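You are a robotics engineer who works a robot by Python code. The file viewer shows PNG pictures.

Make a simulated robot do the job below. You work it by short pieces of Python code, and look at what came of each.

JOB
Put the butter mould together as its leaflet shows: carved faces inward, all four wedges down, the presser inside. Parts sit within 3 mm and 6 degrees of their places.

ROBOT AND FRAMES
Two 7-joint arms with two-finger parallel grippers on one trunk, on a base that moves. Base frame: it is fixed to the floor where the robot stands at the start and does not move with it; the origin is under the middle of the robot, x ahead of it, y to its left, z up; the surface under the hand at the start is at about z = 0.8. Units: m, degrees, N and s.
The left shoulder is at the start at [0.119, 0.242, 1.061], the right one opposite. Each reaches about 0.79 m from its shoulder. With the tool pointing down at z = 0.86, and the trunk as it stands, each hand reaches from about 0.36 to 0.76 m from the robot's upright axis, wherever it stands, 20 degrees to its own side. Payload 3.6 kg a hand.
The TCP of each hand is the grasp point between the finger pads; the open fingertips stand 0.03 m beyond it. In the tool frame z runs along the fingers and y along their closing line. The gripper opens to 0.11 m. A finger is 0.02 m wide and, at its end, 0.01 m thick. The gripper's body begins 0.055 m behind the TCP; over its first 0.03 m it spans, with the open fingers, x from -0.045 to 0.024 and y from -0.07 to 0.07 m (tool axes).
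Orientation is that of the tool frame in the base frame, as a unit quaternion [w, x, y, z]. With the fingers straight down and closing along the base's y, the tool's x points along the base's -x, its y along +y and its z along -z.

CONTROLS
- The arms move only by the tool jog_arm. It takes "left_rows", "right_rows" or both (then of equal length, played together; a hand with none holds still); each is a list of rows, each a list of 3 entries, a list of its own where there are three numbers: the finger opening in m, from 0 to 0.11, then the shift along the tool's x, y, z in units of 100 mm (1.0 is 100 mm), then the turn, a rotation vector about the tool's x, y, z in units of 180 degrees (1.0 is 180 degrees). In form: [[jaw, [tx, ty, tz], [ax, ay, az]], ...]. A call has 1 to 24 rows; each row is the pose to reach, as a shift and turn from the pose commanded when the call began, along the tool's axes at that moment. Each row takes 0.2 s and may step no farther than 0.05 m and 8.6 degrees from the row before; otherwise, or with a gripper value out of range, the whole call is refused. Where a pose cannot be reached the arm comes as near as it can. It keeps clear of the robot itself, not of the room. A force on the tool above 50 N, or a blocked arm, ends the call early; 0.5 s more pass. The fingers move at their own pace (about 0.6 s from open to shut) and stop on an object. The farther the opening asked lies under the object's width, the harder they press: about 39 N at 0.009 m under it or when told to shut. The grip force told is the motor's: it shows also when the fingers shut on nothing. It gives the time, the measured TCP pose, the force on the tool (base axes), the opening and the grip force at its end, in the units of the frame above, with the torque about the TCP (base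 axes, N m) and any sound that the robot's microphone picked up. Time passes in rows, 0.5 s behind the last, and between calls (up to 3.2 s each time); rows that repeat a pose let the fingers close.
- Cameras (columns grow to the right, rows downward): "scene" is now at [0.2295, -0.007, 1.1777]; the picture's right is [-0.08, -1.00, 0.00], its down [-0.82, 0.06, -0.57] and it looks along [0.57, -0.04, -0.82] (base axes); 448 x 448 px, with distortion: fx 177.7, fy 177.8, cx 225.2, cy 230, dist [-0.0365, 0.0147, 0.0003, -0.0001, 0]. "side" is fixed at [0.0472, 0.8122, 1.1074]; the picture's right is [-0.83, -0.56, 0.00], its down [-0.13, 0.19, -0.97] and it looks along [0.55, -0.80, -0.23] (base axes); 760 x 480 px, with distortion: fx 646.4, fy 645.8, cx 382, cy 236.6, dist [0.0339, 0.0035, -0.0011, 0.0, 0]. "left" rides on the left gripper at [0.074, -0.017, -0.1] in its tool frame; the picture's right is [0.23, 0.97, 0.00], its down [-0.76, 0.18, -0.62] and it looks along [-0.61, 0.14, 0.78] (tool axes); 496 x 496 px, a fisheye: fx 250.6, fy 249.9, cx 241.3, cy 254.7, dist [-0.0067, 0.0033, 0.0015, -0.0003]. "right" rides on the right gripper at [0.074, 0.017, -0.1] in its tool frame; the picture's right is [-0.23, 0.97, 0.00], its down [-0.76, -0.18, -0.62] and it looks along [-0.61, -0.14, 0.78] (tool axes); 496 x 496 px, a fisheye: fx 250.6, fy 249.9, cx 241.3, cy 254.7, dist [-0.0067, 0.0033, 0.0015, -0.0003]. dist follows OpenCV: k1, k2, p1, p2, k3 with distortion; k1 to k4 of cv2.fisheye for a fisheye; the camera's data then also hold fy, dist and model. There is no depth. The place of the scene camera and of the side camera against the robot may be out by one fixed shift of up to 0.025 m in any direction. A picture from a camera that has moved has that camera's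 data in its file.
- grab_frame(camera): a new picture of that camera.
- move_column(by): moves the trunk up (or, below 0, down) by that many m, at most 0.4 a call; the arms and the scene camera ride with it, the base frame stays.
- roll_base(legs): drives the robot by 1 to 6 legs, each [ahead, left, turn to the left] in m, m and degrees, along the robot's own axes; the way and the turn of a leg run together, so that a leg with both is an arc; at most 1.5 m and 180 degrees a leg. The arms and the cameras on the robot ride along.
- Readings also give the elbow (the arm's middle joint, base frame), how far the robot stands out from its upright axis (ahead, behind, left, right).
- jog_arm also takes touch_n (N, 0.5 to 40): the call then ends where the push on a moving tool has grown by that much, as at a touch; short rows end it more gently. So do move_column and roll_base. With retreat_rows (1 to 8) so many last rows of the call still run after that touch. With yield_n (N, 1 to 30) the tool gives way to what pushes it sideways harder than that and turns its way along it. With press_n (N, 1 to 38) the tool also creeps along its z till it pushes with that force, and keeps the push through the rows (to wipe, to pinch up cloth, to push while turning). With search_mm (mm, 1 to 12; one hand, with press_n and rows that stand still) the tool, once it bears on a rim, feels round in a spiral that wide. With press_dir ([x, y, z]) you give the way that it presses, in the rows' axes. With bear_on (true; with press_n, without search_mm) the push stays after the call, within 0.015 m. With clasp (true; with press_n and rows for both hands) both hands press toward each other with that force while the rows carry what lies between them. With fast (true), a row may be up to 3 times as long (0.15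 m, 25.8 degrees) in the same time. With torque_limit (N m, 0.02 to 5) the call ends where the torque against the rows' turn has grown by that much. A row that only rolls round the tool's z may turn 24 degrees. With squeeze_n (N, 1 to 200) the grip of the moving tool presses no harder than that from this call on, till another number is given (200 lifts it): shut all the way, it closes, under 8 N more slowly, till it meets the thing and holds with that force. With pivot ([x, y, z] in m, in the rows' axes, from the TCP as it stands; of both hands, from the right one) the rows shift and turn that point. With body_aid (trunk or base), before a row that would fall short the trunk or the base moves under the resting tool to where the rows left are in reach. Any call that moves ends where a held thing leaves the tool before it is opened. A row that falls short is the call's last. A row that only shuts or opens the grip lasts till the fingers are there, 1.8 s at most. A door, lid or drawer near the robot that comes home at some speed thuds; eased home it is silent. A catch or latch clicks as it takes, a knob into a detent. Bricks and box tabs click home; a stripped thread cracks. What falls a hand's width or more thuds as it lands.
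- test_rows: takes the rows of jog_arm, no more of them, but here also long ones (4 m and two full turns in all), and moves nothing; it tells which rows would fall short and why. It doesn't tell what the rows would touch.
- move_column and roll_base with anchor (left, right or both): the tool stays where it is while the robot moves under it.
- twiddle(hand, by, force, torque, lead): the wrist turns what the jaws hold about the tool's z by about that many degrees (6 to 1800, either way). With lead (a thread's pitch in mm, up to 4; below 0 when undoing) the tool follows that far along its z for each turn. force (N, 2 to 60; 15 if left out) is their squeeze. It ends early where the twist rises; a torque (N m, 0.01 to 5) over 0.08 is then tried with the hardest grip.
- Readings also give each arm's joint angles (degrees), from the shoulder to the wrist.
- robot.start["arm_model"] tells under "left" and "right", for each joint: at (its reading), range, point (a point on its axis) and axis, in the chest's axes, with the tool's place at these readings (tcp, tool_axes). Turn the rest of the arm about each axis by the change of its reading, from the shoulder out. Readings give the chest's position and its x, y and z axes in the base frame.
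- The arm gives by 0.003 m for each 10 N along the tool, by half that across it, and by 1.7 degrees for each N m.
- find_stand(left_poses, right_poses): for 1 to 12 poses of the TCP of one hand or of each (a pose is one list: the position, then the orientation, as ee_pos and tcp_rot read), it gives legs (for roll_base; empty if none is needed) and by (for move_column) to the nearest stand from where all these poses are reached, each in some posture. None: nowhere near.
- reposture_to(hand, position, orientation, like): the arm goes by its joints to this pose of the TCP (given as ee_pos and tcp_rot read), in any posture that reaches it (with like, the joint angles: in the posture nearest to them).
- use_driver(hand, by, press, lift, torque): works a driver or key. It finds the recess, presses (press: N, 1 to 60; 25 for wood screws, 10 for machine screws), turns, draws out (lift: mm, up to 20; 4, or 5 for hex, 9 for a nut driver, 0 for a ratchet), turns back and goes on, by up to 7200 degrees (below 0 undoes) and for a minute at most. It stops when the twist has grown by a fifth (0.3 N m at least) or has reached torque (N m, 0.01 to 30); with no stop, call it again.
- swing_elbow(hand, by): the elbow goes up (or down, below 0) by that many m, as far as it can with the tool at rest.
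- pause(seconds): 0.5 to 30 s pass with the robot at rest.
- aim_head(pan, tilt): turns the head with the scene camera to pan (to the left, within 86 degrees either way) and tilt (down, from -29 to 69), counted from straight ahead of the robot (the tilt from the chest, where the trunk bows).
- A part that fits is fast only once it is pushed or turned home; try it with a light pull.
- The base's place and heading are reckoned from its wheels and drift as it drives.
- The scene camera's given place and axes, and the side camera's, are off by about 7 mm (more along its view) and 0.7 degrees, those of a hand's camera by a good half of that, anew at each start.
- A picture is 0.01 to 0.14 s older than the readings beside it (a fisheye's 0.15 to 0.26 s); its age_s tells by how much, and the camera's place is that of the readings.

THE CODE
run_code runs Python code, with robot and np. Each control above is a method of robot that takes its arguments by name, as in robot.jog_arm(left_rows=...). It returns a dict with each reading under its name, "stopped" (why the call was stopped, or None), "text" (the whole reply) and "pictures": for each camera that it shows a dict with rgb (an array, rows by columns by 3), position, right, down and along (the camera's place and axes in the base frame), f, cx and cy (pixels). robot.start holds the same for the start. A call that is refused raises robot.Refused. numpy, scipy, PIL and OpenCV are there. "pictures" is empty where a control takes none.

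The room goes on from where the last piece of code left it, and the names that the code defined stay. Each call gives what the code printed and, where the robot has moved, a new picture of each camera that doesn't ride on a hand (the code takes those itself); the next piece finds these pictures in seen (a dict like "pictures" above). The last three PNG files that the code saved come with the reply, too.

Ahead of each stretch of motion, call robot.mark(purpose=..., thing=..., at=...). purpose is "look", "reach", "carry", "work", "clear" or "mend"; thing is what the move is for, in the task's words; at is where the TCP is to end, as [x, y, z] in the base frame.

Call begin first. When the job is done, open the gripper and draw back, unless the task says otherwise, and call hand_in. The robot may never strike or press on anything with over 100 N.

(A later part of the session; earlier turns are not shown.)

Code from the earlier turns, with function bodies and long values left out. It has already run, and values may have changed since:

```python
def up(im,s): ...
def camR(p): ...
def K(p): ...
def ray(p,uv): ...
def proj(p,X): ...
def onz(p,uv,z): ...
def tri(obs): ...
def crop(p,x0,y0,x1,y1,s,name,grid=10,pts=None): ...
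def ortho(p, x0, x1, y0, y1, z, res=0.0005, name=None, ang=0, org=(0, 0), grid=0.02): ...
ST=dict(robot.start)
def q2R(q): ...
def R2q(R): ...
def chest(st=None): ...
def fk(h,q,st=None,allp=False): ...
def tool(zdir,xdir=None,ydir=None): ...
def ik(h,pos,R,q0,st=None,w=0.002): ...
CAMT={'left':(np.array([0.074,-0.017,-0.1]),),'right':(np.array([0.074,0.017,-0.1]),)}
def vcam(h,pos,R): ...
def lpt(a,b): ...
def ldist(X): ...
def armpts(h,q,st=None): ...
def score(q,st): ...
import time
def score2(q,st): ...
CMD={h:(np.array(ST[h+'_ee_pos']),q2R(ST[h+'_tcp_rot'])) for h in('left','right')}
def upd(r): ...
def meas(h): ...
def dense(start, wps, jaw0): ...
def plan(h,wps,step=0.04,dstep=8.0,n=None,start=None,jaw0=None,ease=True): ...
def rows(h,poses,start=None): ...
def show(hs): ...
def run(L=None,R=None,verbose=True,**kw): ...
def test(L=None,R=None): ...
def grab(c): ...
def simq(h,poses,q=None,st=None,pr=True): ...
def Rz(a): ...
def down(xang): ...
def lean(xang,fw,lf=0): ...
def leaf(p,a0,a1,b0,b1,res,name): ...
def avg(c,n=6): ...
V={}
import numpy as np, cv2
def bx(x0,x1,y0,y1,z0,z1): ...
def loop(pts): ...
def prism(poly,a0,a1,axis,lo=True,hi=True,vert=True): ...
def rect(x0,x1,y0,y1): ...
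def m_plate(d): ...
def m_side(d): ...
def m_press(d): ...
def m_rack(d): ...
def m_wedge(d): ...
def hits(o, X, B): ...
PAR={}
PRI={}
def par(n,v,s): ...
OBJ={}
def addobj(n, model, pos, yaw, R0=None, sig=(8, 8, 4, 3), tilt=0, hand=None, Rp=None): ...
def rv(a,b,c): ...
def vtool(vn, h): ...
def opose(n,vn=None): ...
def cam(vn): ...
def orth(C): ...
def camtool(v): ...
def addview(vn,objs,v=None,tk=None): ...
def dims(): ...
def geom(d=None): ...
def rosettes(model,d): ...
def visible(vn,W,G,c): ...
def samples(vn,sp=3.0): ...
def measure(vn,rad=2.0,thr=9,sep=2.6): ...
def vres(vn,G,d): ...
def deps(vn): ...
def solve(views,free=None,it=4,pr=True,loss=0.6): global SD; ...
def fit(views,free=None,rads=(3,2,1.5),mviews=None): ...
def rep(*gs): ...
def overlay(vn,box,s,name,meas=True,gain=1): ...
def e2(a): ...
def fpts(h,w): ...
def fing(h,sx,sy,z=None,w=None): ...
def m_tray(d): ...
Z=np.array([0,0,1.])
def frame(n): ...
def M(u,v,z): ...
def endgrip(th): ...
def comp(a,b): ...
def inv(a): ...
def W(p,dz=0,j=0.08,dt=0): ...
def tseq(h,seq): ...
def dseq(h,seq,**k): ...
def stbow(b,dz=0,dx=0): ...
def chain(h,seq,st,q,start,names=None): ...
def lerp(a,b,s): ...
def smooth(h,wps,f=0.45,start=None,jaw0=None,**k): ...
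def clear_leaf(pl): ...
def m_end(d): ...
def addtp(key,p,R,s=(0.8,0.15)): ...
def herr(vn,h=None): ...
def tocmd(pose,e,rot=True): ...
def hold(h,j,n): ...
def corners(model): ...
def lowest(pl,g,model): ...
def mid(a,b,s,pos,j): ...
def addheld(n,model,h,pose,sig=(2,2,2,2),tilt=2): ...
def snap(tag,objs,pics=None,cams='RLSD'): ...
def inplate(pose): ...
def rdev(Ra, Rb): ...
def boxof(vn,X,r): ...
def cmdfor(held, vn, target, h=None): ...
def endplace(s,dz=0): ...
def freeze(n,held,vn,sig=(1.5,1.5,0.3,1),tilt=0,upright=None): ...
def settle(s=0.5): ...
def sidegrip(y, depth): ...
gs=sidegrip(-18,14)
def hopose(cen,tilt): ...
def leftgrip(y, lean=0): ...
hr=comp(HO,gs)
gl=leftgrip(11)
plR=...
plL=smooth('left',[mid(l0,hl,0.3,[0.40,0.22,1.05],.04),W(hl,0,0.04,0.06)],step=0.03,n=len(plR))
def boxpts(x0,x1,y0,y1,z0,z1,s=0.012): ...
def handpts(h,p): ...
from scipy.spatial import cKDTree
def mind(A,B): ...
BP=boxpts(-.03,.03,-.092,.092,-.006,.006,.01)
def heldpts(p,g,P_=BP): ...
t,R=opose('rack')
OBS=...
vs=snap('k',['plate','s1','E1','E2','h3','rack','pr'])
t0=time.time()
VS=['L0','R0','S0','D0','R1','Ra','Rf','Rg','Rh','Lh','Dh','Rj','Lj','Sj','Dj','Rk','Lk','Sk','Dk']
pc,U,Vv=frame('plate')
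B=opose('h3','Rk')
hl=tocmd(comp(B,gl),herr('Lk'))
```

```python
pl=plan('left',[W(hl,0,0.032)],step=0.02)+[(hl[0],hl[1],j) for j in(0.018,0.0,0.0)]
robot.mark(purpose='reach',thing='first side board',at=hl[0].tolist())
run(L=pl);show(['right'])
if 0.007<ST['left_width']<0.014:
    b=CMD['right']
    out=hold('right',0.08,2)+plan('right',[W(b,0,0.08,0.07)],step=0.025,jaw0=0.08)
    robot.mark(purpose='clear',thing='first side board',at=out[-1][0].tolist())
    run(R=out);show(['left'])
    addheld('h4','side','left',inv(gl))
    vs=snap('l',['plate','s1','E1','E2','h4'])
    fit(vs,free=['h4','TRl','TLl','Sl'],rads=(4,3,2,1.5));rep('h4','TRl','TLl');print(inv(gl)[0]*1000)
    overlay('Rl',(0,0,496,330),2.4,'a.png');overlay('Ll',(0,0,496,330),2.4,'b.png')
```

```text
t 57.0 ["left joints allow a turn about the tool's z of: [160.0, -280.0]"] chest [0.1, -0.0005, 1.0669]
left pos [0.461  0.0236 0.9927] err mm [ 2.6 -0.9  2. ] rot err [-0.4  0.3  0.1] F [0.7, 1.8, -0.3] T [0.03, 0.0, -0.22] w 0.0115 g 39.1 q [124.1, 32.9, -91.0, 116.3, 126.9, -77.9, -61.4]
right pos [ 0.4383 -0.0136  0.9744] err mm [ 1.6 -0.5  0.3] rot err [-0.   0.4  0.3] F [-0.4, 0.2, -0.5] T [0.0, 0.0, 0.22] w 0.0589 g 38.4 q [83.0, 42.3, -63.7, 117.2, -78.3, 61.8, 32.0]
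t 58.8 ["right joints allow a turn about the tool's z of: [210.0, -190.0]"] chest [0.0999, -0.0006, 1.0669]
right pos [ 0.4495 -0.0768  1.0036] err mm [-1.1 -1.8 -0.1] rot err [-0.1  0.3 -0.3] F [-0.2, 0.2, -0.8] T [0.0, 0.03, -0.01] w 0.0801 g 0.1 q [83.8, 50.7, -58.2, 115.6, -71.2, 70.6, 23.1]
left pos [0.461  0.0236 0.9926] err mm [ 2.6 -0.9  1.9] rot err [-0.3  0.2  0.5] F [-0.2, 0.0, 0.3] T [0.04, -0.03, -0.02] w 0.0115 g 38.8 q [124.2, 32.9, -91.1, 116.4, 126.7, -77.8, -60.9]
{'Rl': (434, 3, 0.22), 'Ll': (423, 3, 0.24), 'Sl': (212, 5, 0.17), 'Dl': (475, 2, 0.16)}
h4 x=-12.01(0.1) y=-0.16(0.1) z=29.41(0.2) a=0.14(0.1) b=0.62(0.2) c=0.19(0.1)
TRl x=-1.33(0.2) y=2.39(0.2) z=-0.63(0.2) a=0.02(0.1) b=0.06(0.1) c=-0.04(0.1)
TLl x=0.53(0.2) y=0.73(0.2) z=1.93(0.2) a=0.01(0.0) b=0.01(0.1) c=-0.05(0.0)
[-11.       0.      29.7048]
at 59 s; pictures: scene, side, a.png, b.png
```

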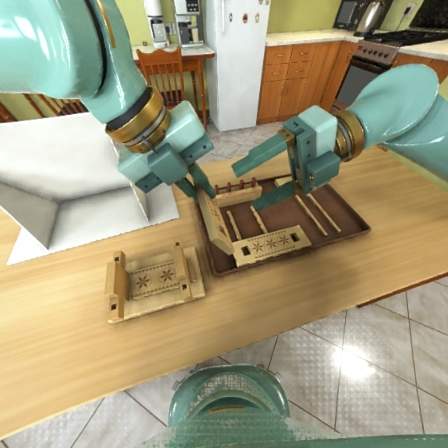

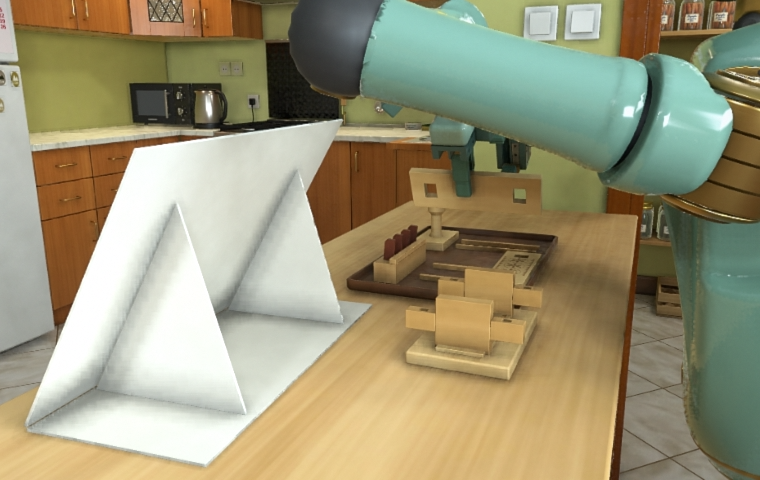

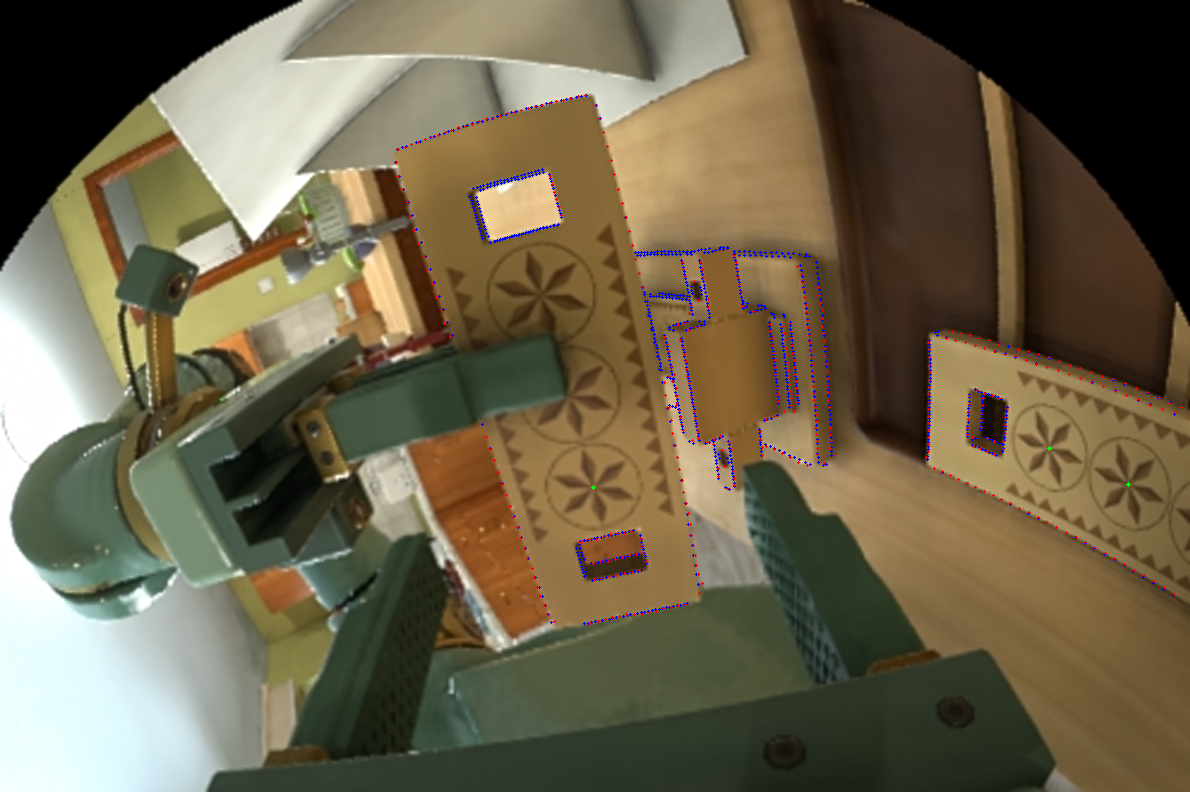

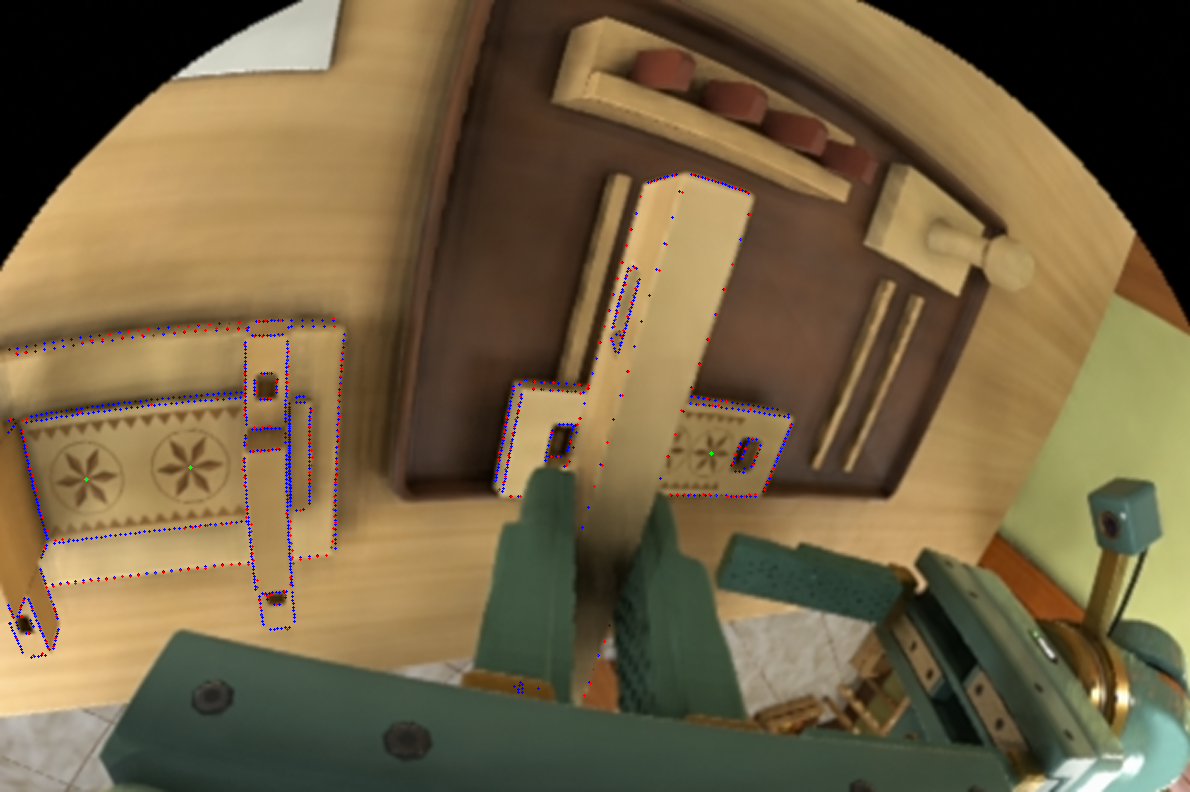

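```python
print('brace apex',tri([(cam('S0'),(111,138)),(cam('D0'),(297,171))]),'foot',tri([(cam('S0'),(148,222)),(cam('D0'),(342,321)),(cam('L0'),(255,153))]))
ap=tri([(cam('S0'),(111,138)),(cam('D0'),(297,171))])[0];ft=tri([(cam('S0'),(148,222)),(cam('D0'),(342,321))])[0]
LEAF=np.vstack([np.linspace(ap,ft,30),np.array([lpt(a,b) for a in np.linspace(0,1,40) for b in np.linspace(0,1.03,30)])])
def sideplace(s,u,v=0.4,z=32.2):
    y=-s*Vv;x=-Z
    return M(s*u,v,z),np.array([x,y,np.cross(x,y)]).T
print(sideplace(1,80)[1])
g4=inv(opose('h4'));l0=CMD['left']
fin=comp(sideplace(1,80,z=32.5),g4);ab=comp(sideplace(1,88,z=50),g4);hi=comp(sideplace(1,86,z=120),g4)
plL=smooth('left',[mid(l0,fin,0.45,[0.452,0.11,0.995],0),W(hi,0,0),W(ab,0,0),W(fin,0,0)],step=0.03,dstep=7.5)
clear_leaf(plL);test(L=plL)
RH=handpts('right',W(CMD['right'],0,0.08))
print('right',[mind(RH,np.vstack([handpts('left',p),heldpts(p,g4)])) for p in plL])
print('leaf',[mind(LEAF,np.vstack([handpts('left',p),heldpts(p,g4)])) for p in plL])
print('obs',[mind(OBS,heldpts(p,g4)) for p in plL])
```

```text
brace apex (array([0.6088, 0.2014, 1.0038]), [0.7, 0.7]) foot (array([0.5498, 0.1882, 0.805 ]), [2.2, 1.3, 1.7])
[[-0.      0.2187 -0.9758]
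 [-0.     -0.9758 -0.2187]
 [-1.     -0.      0.    ]]
left n 16 end q [ 102.   40.  -85.  118.  128. -115. -141.] min [ 102.   34.  -90.  114.  128. -119. -141.] max [124.  40. -84. 118. 145. -80. -66.] err [0. 0.]
leaflet clearance [0.057, 0.056, 0.055, 0.056, 0.058, 0.058, 0.05, 0.044, 0.038, 0.034, 0.031, 0.03, 0.034, 0.047, 0.047, 0.049]
every row is in reach
right [0.029, 0.037, 0.047, 0.056, 0.063, 0.07, 0.077, 0.085, 0.093, 0.101, 0.099, 0.088, 0.081, 0.08, 0.083, 0.084]
leaf [0.045, 0.038, 0.035, 0.033, 0.033, 0.035, 0.037, 0.041, 0.044, 0.042, 0.041, 0.042, 0.041, 0.052, 0.061, 0.063]
obs [0.077, 0.06, 0.052, 0.051, 0.049, 0.047, 0.044, 0.041, 0.038, 0.035, 0.031, 0.025, 0.013, 0.013, 0.011, 0.006]
at 59 s; pictures: scene, side
```

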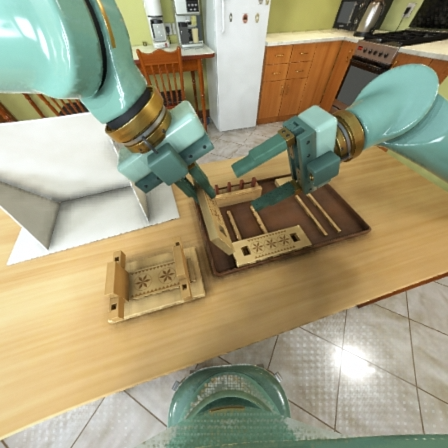

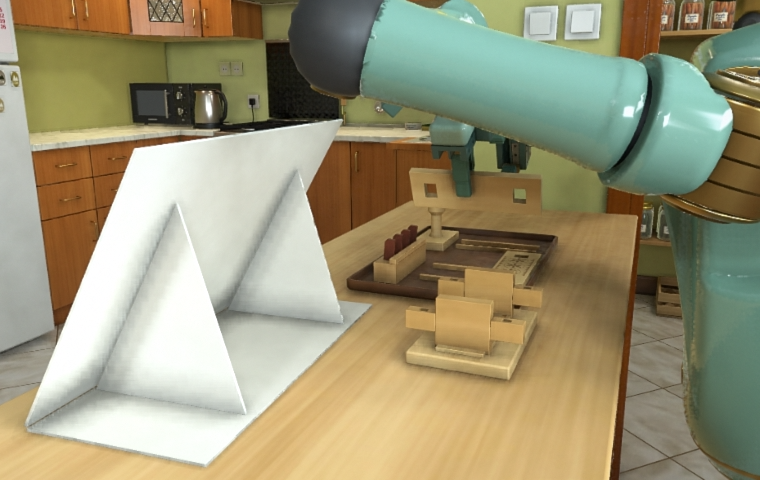

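```python
fin=comp(sideplace(1,81,z=32.5),g4)
p1=smooth('left',[mid(l0,fin,0.45,[0.452,0.11,0.995],0),W(hi,0,0),W(comp(sideplace(1,88,z=85),g4),0,0)],step=0.03,dstep=7.5,ease=False)
p2=smooth('left',[W(ab,0,0),W(fin,0,0)],step=0.018,start=p1[-1][:2],ease=False)
robot.mark(purpose='carry',thing='first side board',at=comp(sideplace(1,37.3),g4)[0].tolist())
run(L=p1+p2);settle()
vs=snap('m',['plate','s1','E1','E2','h4'])
fit(vs+['Rl','Ll','Dl','Sl'],free=['h4','TRm','TLm','Sm','TRl','TLl'],rads=(4,3,2,1.5),mviews=vs);rep('h4','TRm','TLm')
def siderep(n,vn,s):
    hp=opose(n,vn);print('side',inplate(hp)[0].round(2),rdev(hp[1],sideplace(s,0)[1]).round(2))
    for k in(-1,1):
        m=inplate((hp[0]+hp[1]@np.array([0,-s*k*PAR['D.mC'],0])/1000,hp[1]))[0]
        t,R=opose('E1' if k>0 else 'E2');y=R[:,1]*np.sign(R[:,1]@U)*s
        tp=inplate((t+y*PAR['D.tL']/2000,R))[0];print('  mortise-tenon tip',k,(m-tp).round(2))
siderep('h4','Lm',1);print(herr('Lm')[0]*1000)
overlay('Lm',(120,40,480,320),3.5,'a.png');overlay('Rm',(230,60,400,230),6,'b.png');overlay('Dm',(370,250,560,390),6,'c.png')
```

```text
t 62.8 ["left joints allow a turn about the tool's z of: [60.0, -350.0]"] chest [0.098, 0.0004, 1.0725]
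left pos [0.4602 0.1416 0.8757] err mm [-0.9 -1.2 -0.3] rot err [-0.2  0.1  0.6] F [-0.2, -0.4, -0.8] T [-0.01, 0.0, 0.0] w 0.0115 g 39.2 q [101.7, 39.7, -85.5, 118.0, 126.5, -113.9, -140.9]
{'Rm': (369, 2, 0.21), 'Lm': (400, 2, 0.41), 'Sm': (213, 6, 0.16), 'Dm': (428, 2, 0.17), 'Rl': (434, 3, 0.22), 'Ll': (423, 3, 0.26), 'Dl': (475, 2, 0.17), 'Sl': (212, 5, 0.16)}
h4 x=-12.03(0.1) y=-0.13(0.1) z=29.15(0.2) a=0.09(0.1) b=0.58(0.1) c=0.23(0.1)
TRm x=0.54(0.3) y=1.34(0.2) z=0.00(0.3) a=-0.03(0.1) b=-0.03(0.1) c=-0.02(0.1)
TLm x=-1.94(0.1) y=-0.14(0.1) z=-0.34(0.2) a=0.15(0.1) b=0.12(0.1) c=0.07(0.1)
side [80.26  0.25 32.62] [-0.14  0.23  0.56]
  mortise-tenon tip -1 [13.46 -0.39  0.53]
  mortise-tenon tip 1 [12.03 -0.15  0.22]
[-0.4694 -0.2308 -0.1162]
at 63 s; pictures: scene, side, a.png, b.png, c.png
```

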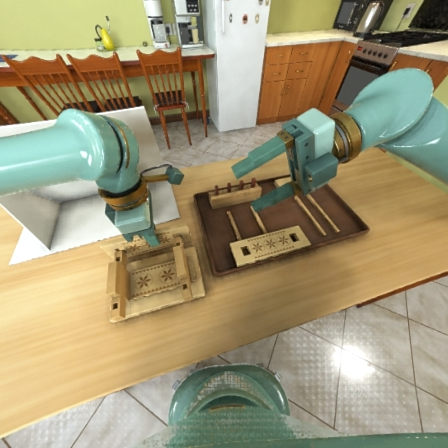

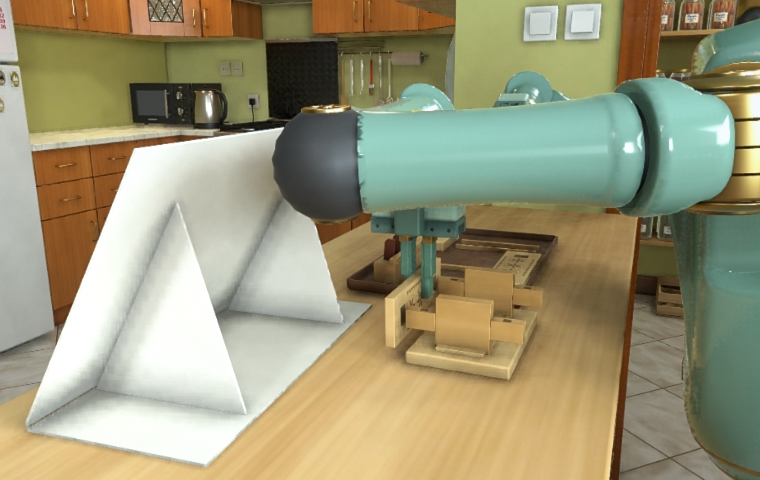

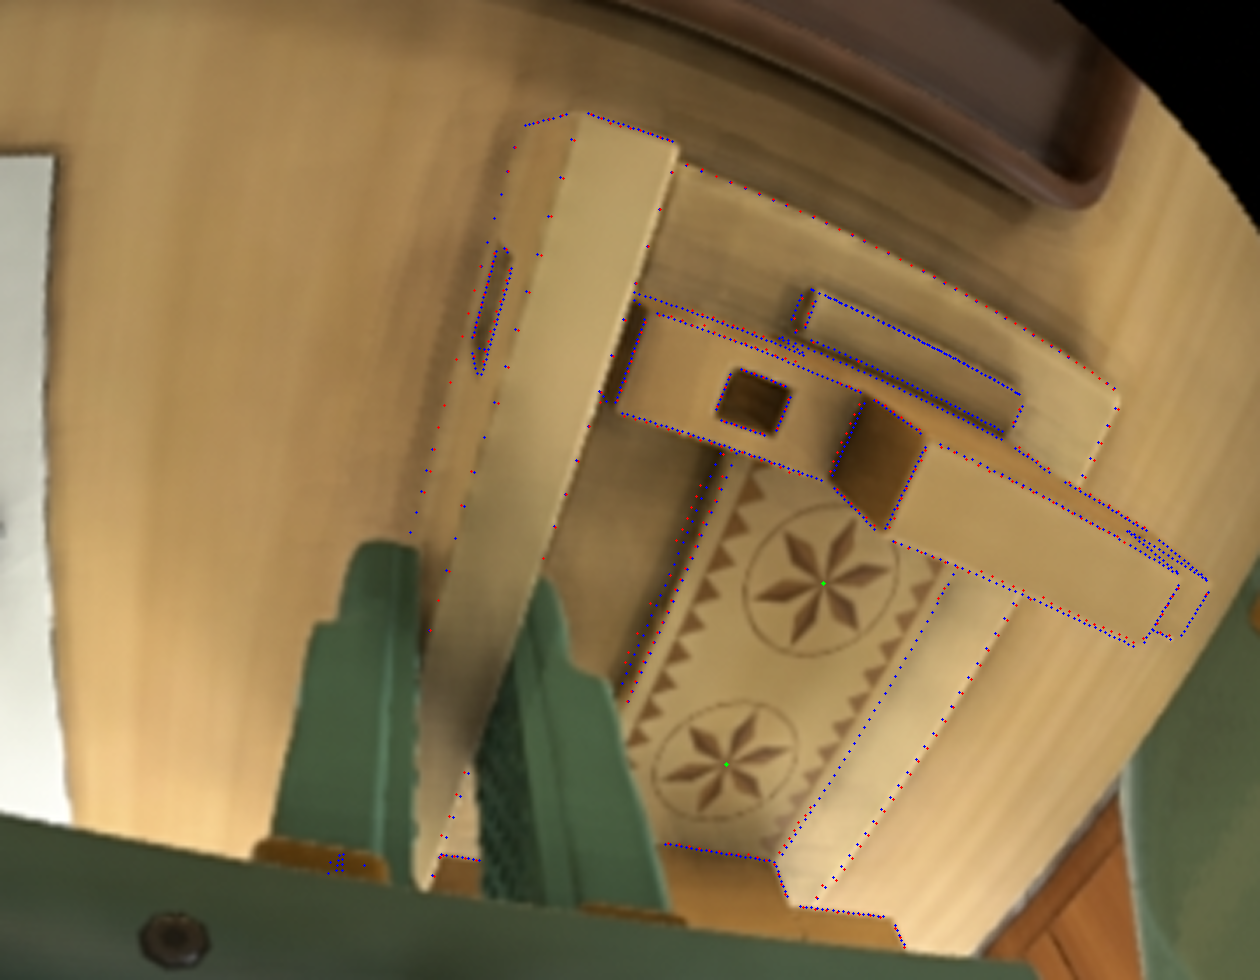

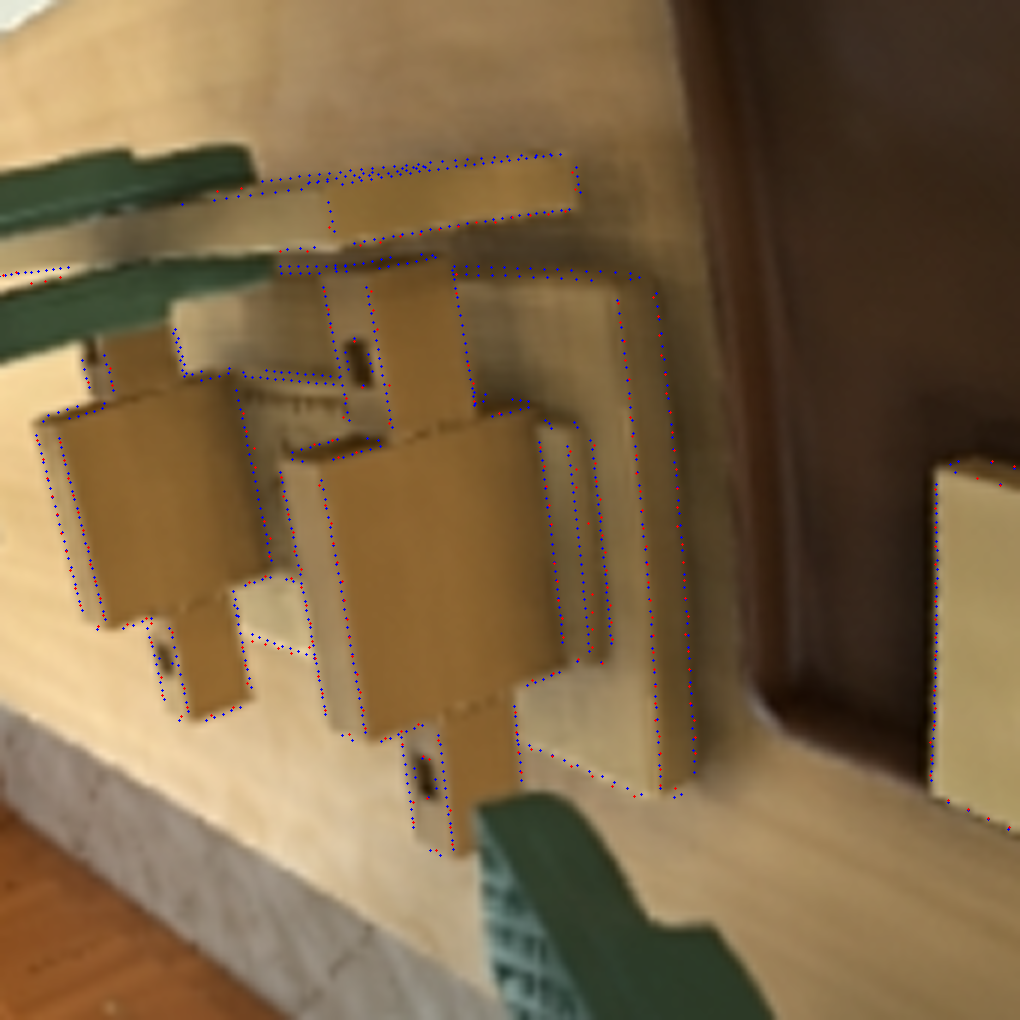

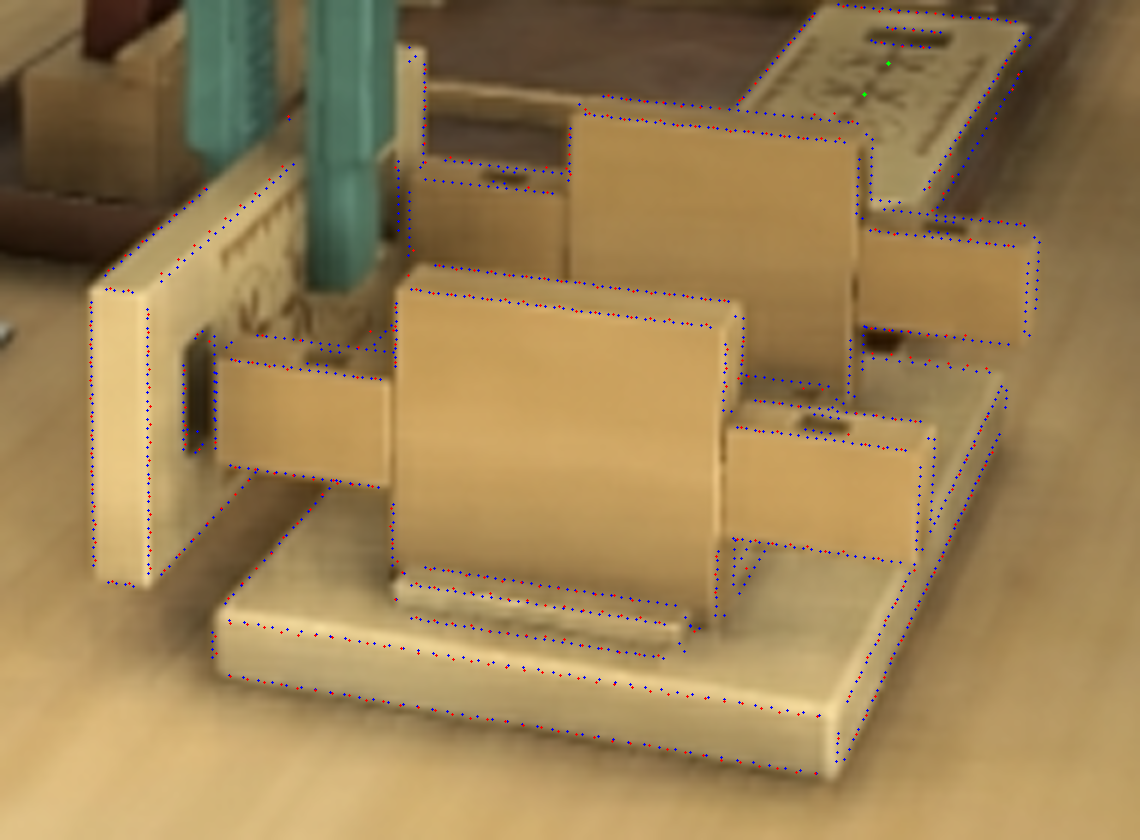

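```python
p1=cmdfor('h4','Lm',sideplace(1,76,z=32.5));p2=cmdfor('h4','Lm',sideplace(1,67,z=32.5))
pl=plan('left',[W(p1,0,0),W(p2,0,0)],step=0.003,ease=False)
run(L=pl,touch_n=4);settle()
def reobj(new,old,sig=(3,1.5,0.2,1.5),tilt=1.0):
    t,R=opose(old);addobj(new,OBJ[old]['model'],t*1000,0,R0=R,sig=sig,tilt=tilt)
reobj('E1n','E1');reobj('E2n','E2')
vs=snap('n',['plate','s1','E1n','E2n','h4'])
fit(vs,free=['TRn','TLn','Sn','E1n','E2n'],rads=(3,2,1.5))
for n in('E1n','E2n'): print(n,inplate(opose(n))[0],rdev(opose(n)[1],endplace(1)[1]))
siderep('h4','Ln',1)
overlay('Ln',(120,40,480,320),3.5,'a.png');overlay('Dn',(370,250,560,390),6,'c.png')
```

```text
t 64.8 ["left joints allow a turn about the tool's z of: [60.0, -350.0]"] chest [0.098, 0.0004, 1.0725]
left pos [0.4482 0.14   0.8752] err mm [ 0.3  0.1 -0.6] rot err [-0.4  0.3  0.5] F [-0.3, -0.1, -1.9] T [-0.02, -0.07, 0.0] w 0.0115 g 39.2 q [101.9, 40.0, -85.9, 120.6, 126.6, -113.6, -139.2]
{'Rn': (373, 2, 0.21), 'Ln': (361, 0, 0.31), 'Sn': (176, 5, 0.14), 'Dn': (410, 2, 0.17)}
E1n [ 0.0599 63.3767 32.2222] [-0.0725 -0.0913  0.3556]
E2n [ -0.4691 -62.541   32.281 ] [-0.6733 -0.3778  0.1549]
side [67.77  0.94 32.62] [-0.18  0.11  0.01]
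  mortise-tenon tip -1 [0.37 0.3  0.57]
  mortise-tenon tip 1 [0.14 0.55 0.16]
at 65 s; pictures: scene, side, a.png, c.png
```

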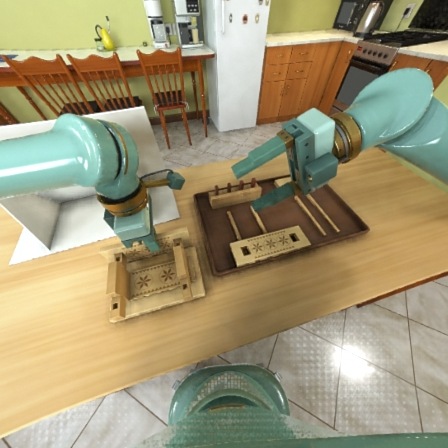

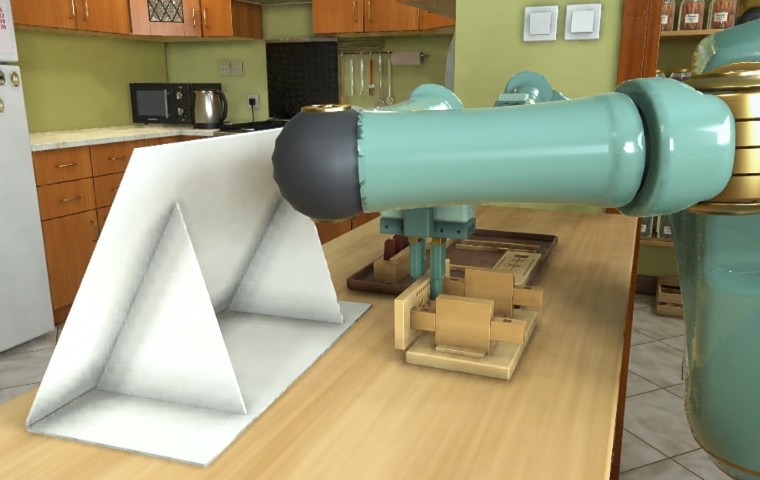

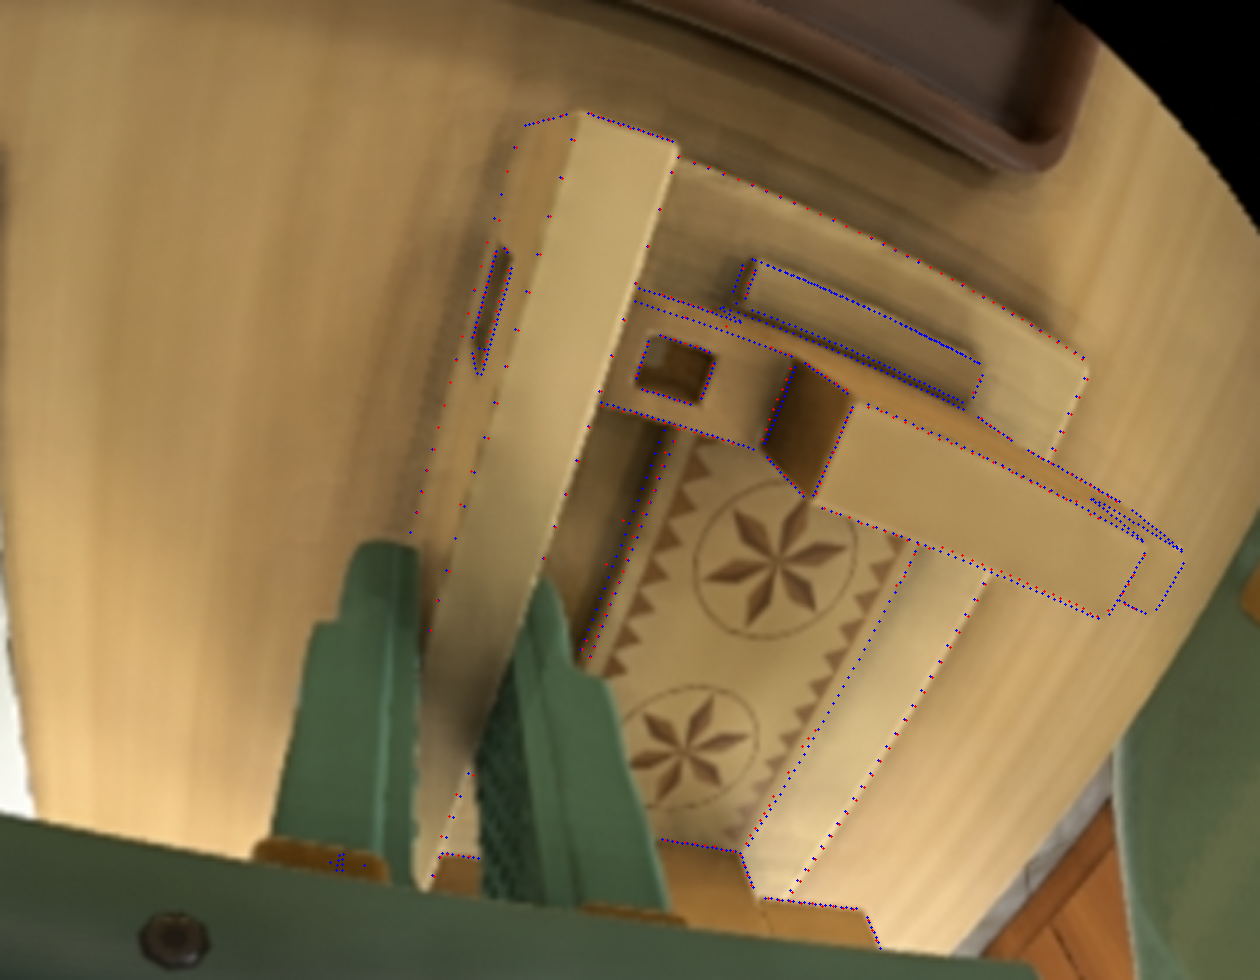

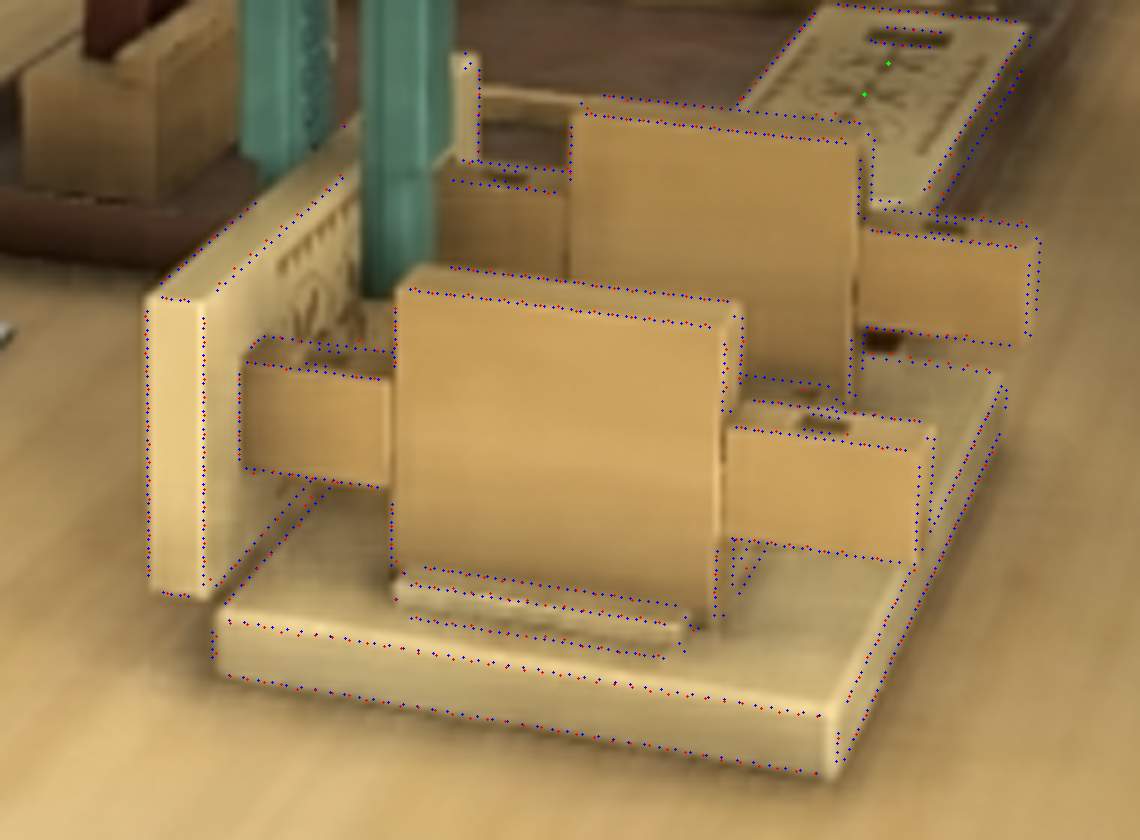

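```python
p2=cmdfor('h4','Ln',sideplace(1,59,v=0.5,z=32.65))
run(L=plan('left',[W(p2,0,0)],step=0.003,ease=False),touch_n=4);settle()
def check(tag,held,s,extra=()):
    reobj('E1'+tag,'E1');reobj('E2'+tag,'E2');t,R=opose('plate');addobj('P'+tag,'plate',t*1000,PAR['plate.a'],sig=(2,2,0.01,1))
    vs=snap(tag,['P'+tag,'E1'+tag,'E2'+tag,held]+list(extra))
    fit(vs,free=['TR'+tag,'TL'+tag,'S'+tag,'E1'+tag,'E2'+tag,'P'+tag],rads=(3,2,1.5))
    for n in('E1'+tag,'E2'+tag): print(n,inplate(opose(n))[0],rdev(opose(n)[1],endplace(1)[1]))
    dp=inplate(opose('P'+tag))[0];print('plate',dp,PAR['P'+tag+'.a']);siderep(held,'L'+tag,s)
    return np.abs(dp).max()<0.8 and abs(inplate(opose('E1'+tag))[0][0])<1.5 and abs(inplate(opose('E2'+tag))[0][0])<1.5
if check('o','h4',1,['s1']):
    p2=cmdfor('h4','Lo',sideplace(1,37.2,v=0.5,z=32.5))
    run(L=plan('left',[W(p2,0,0)],step=0.004,ease=True),touch_n=4);settle()
    check('p','h4',1,['s1'])
    overlay('Lp',(120,40,480,320),3.5,'a.png');overlay('Dp',(370,250,560,390),6,'c.png')
```

```text
t 66.3 ["left joints allow a turn about the tool's z of: [60.0, -350.0]"] chest [0.098, 0.0004, 1.0725]
left pos [0.4392 0.1366 0.876 ] err mm [-0.2 -0.9  0.2] rot err [-0.1  0.4  0.3] F [-0.1, 0.8, -1.5] T [0.0, -0.02, 0.01] w 0.0115 g 38.7 q [102.6, 39.4, -86.5, 122.2, 127.0, -113.8, -137.3]
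{'Ro': (360, 2, 0.2), 'Lo': (346, 0, 0.34), 'So': (185, 5, 0.16), 'Do': (397, 2, 0.22)}
E1o [-0.7319 62.8959 32.4282] [-0.0826 -0.6914 -0.3768]
E2o [ -1.2399 -62.9711  32.3692] [-0.7266 -0.7249 -0.454 ]
plate [-0.2918  0.0066 -0.0004] 12.617582197867856
side [58.65 -0.82 33.6 ] [ 0.27 -0.04 -0.48]
  mortise-tenon tip -1 [-9.29 -1.46  1.06]
  mortise-tenon tip 1 [-8.44 -1.22  1.65]
t 68.6 ["left joints allow a turn about the tool's z of: [70.0, -340.0]"] chest [0.098, 0.0004, 1.0725]
left pos [0.4196 0.134  0.8764] err mm [ 1.4 -0.3  1.6] rot err [0.2 0.4 0.2] F [0.0, -0.6, -1.0] T [-0.06, -0.08, -0.02] w 0.0115 g 39.0 q [103.0, 39.6, -87.3, 126.5, 126.6, -112.9, -133.3]
{'Rp': (349, 2, 0.2), 'Lp': (307, 0, 0.28), 'Sp': (160, 5, 0.17), 'Dp': (370, 2, 0.21)}
E1p [-3.8702 63.2202 32.1797] [-0.2515 -0.0274  0.766 ]
E2p [  0.1634 -62.7337  32.1137] [-0.968   0.0915  0.195 ]
plate [-0.1652 -0.0005 -0.0002] 12.678464372969817
side [37.55  0.72 32.17] [ 0.22 -0.12 -0.02]
  mortise-tenon tip -1 [-29.88   0.08  -0.31]
  mortise-tenon tip 1 [-30.05   0.33   0.15]
at 69 s; pictures: scene, side, a.png, c.png
```

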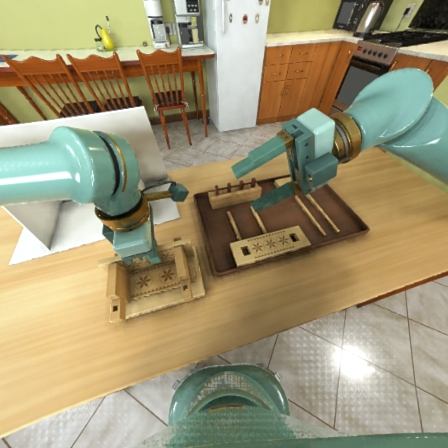

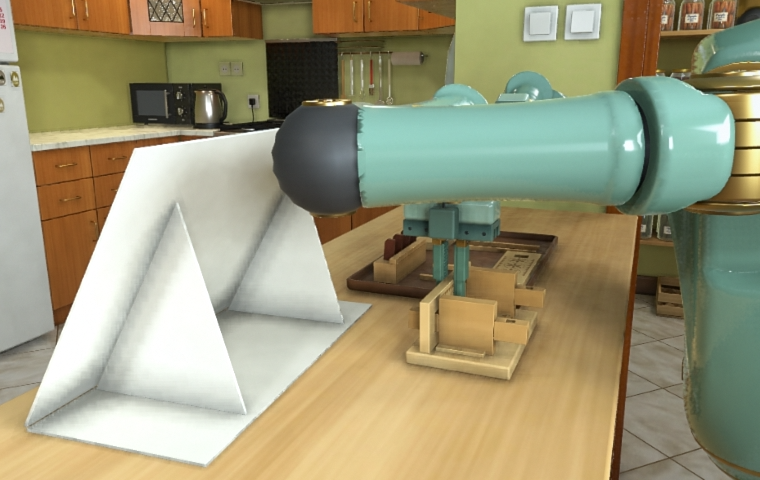

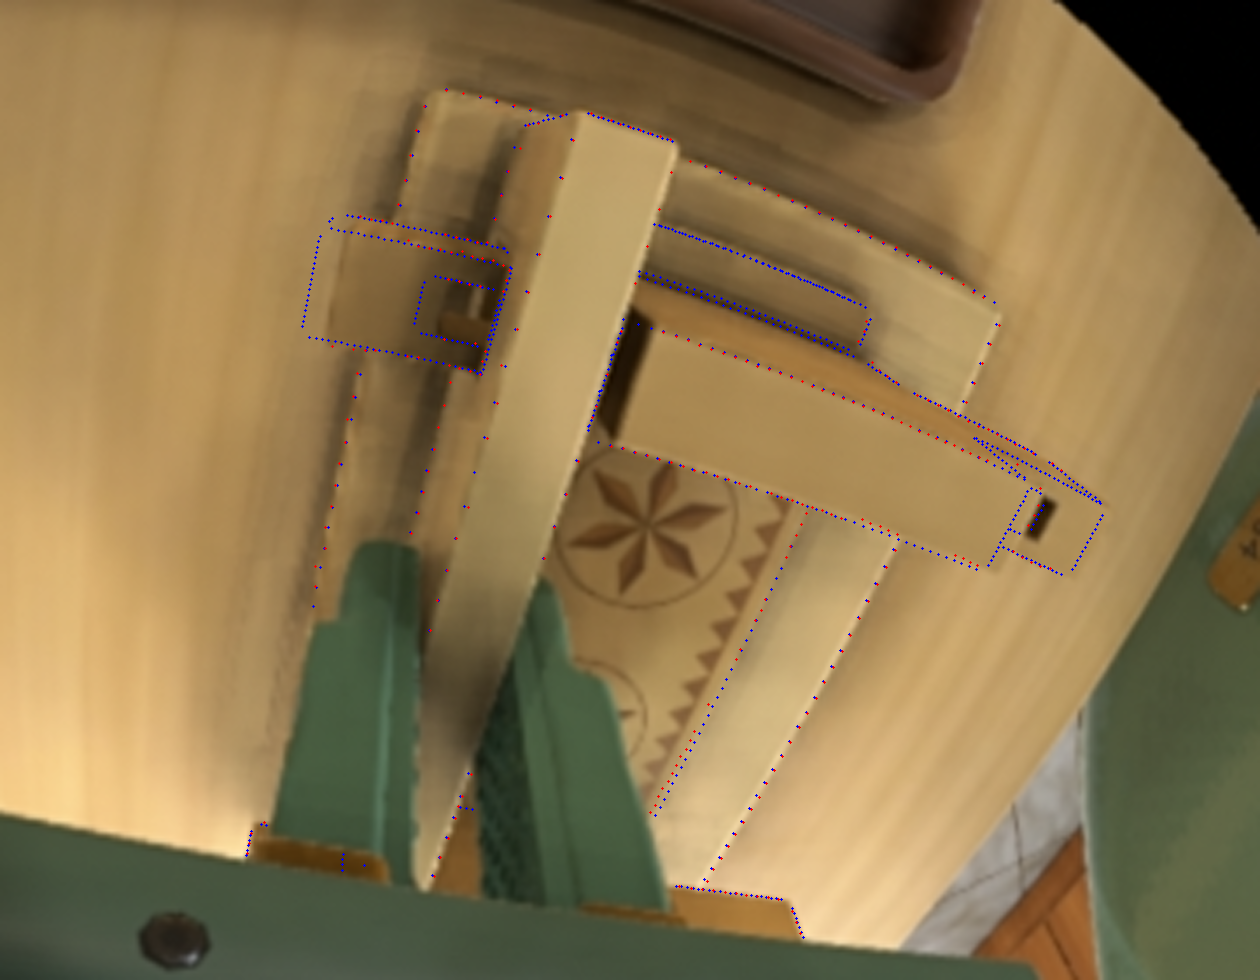

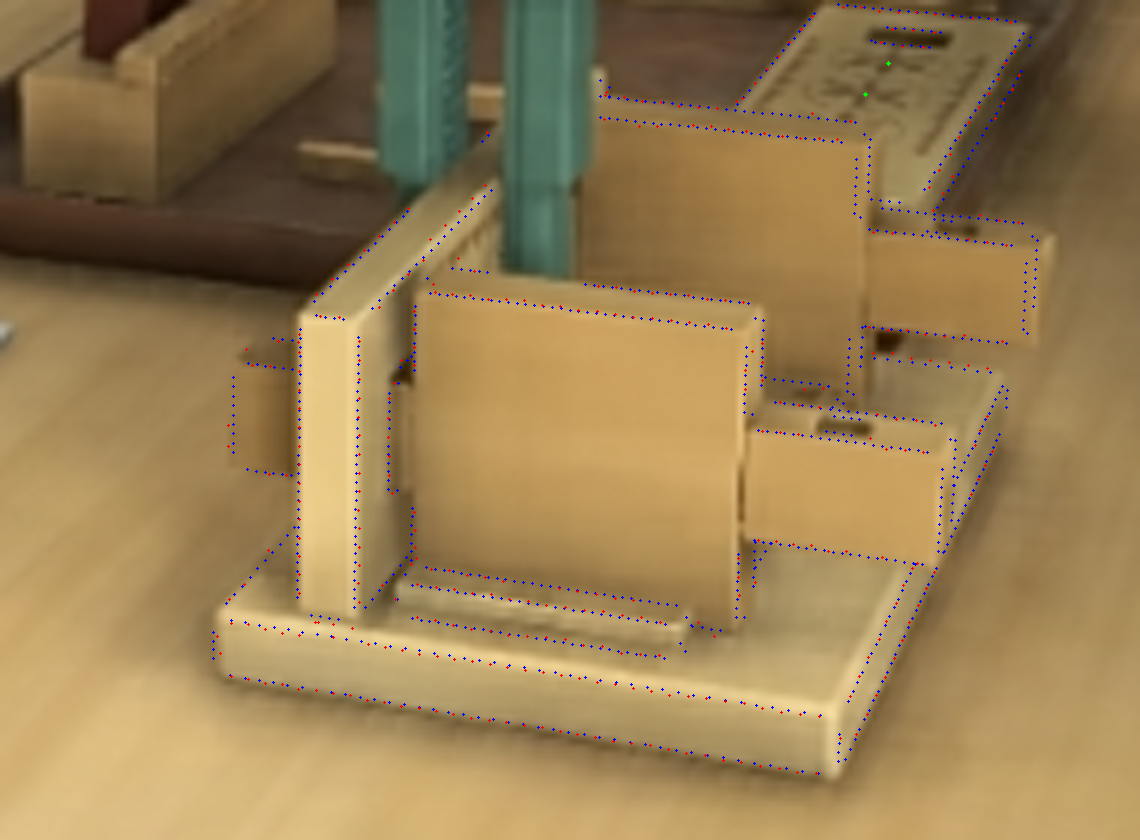

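```python
PAR['E2p.x']-=3.9*U[0];PAR['E2p.y']-=3.9*U[1];PRI['E2p.x']=(PAR['E2p.x'],3);PRI['E2p.y']=(PAR['E2p.y'],3)
vs=['Rp','Lp','Sp','Dp'];fit(vs,free=['TRp','TLp','Sp','E1p','E2p','Pp'],rads=(2,1.5))
for n in('E1p','E2p'): print(n,inplate(opose(n))[0],rdev(opose(n)[1],endplace(1)[1]))
siderep('h4','Lp',1)
gs=sidegrip(24,7)
HO=hopose([0.44,0.01,0.965],25)
for ln in(12,18):
    gl=leftgrip(-10,ln);hr=comp(HO,gs);hl=comp(HO,gl)
    sq=[W(CMD['left'],0.08,0.03),W(hl,0,0.04,0.06),W(hl,0,0.04),W(comp(sideplace(-1,60,z=130),gl)),W(comp(sideplace(-1,92,z=85),gl)),W(comp(sideplace(-1,90,z=45),gl)),W(comp(sideplace(-1,85),gl)),W(comp(sideplace(-1,37),gl)),W(comp(sideplace(-1,37),gl),0.06)]
    print(ln,mind(handpts('left',W(hl,0,0.04)),handpts('right',W(hr,0,0.06))));tseq('left',sq);chain('left',sq,ST,ST['left_joint angles'],CMD['left'])
```

```text
{'Rp': (348, 2, 0.2), 'Lp': (343, 0, 0.3), 'Sp': (159, 5, 0.17), 'Dp': (367, 2, 0.22)}
E1p [-3.8673 63.2282 32.1798] [-0.2599 -0.0341  0.7915]
E2p [ -2.8715 -62.7067  32.2071] [-0.7102 -0.3342  0.0633]
side [37.57  0.71 32.03] [ 0.24 -0.06 -0.02]
  mortise-tenon tip -1 [-29.86   0.07  -0.48]
  mortise-tenon tip 1 [-30.03   0.31   0.03]
12 0.014
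every row is in reach
   0 [ 116.   39.  -85.  125.  142. -117. -132.] 0.0 elbow [0.37 0.42 1.11]
   1 [135.  35. -88. 130. 125. -83. -43.] 0.0 elbow [0.35 0.4  1.2 ]
   2 [128.  31. -92. 129. 112. -79. -40.] 0.0 elbow [0.38 0.38 1.17]
   3 [ 159.   20. -117.  134.  154.  -81.   34.] 0.0 elbow [0.31 0.33 1.3 ]
   4 [ 155.   14. -118.  141.  144.  -71.   42.] 0.0 elbow [0.33 0.3  1.29]
   5 [ 149.   11. -122.  141.  133.  -65.   46.] 0.0 elbow [0.35 0.28 1.27]
   6 [ 147.   10. -124.  141.  129.  -64.   47.] 0.0 elbow [0.36 0.27 1.26]
   7 [ 145.   15. -128.  134.  130.  -69.   38.] 0.0 elbow [0.36 0.3  1.25]
   8 [ 154.   19. -123.  133.  145.  -77.   33.] 0.0 elbow [0.33 0.32 1.28]
18 0.013
every row is in reach
   0 [ 116.   39.  -85.  125.  142. -117. -132.] 0.0 elbow [0.37 0.42 1.11]
   1 [137.  33. -88. 133. 119. -85. -34.] 0.0 elbow [0.35 0.39 1.21]
   2 [129.  29. -93. 132. 107. -83. -32.] 0.0 elbow [0.38 0.37 1.18]
   3 [ 159.   16. -118.  132.  158.  -86.   36.] 0.0 elbow [0.31 0.3  1.3 ]
   4 [ 155.   10. -118.  138.  149.  -76.   42.] 0.0 elbow [0.33 0.27 1.29]
   5 [ 149.    6. -122.  138.  139.  -70.   46.] 0.0 elbow [0.35 0.25 1.27]
   6 [ 147.    6. -124.  137.  136.  -69.   46.] 0.0 elbow [0.36 0.25 1.26]
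   7 [ 145.   10. -128.  131.  136.  -74.   39.] 0.0 elbow [0.37 0.28 1.25]
   8 [ 153.   14. -123.  130.  149.  -82.   34.] 0.0 elbow [0.34 0.3  1.29]
at 69 s; pictures: scene, side
```

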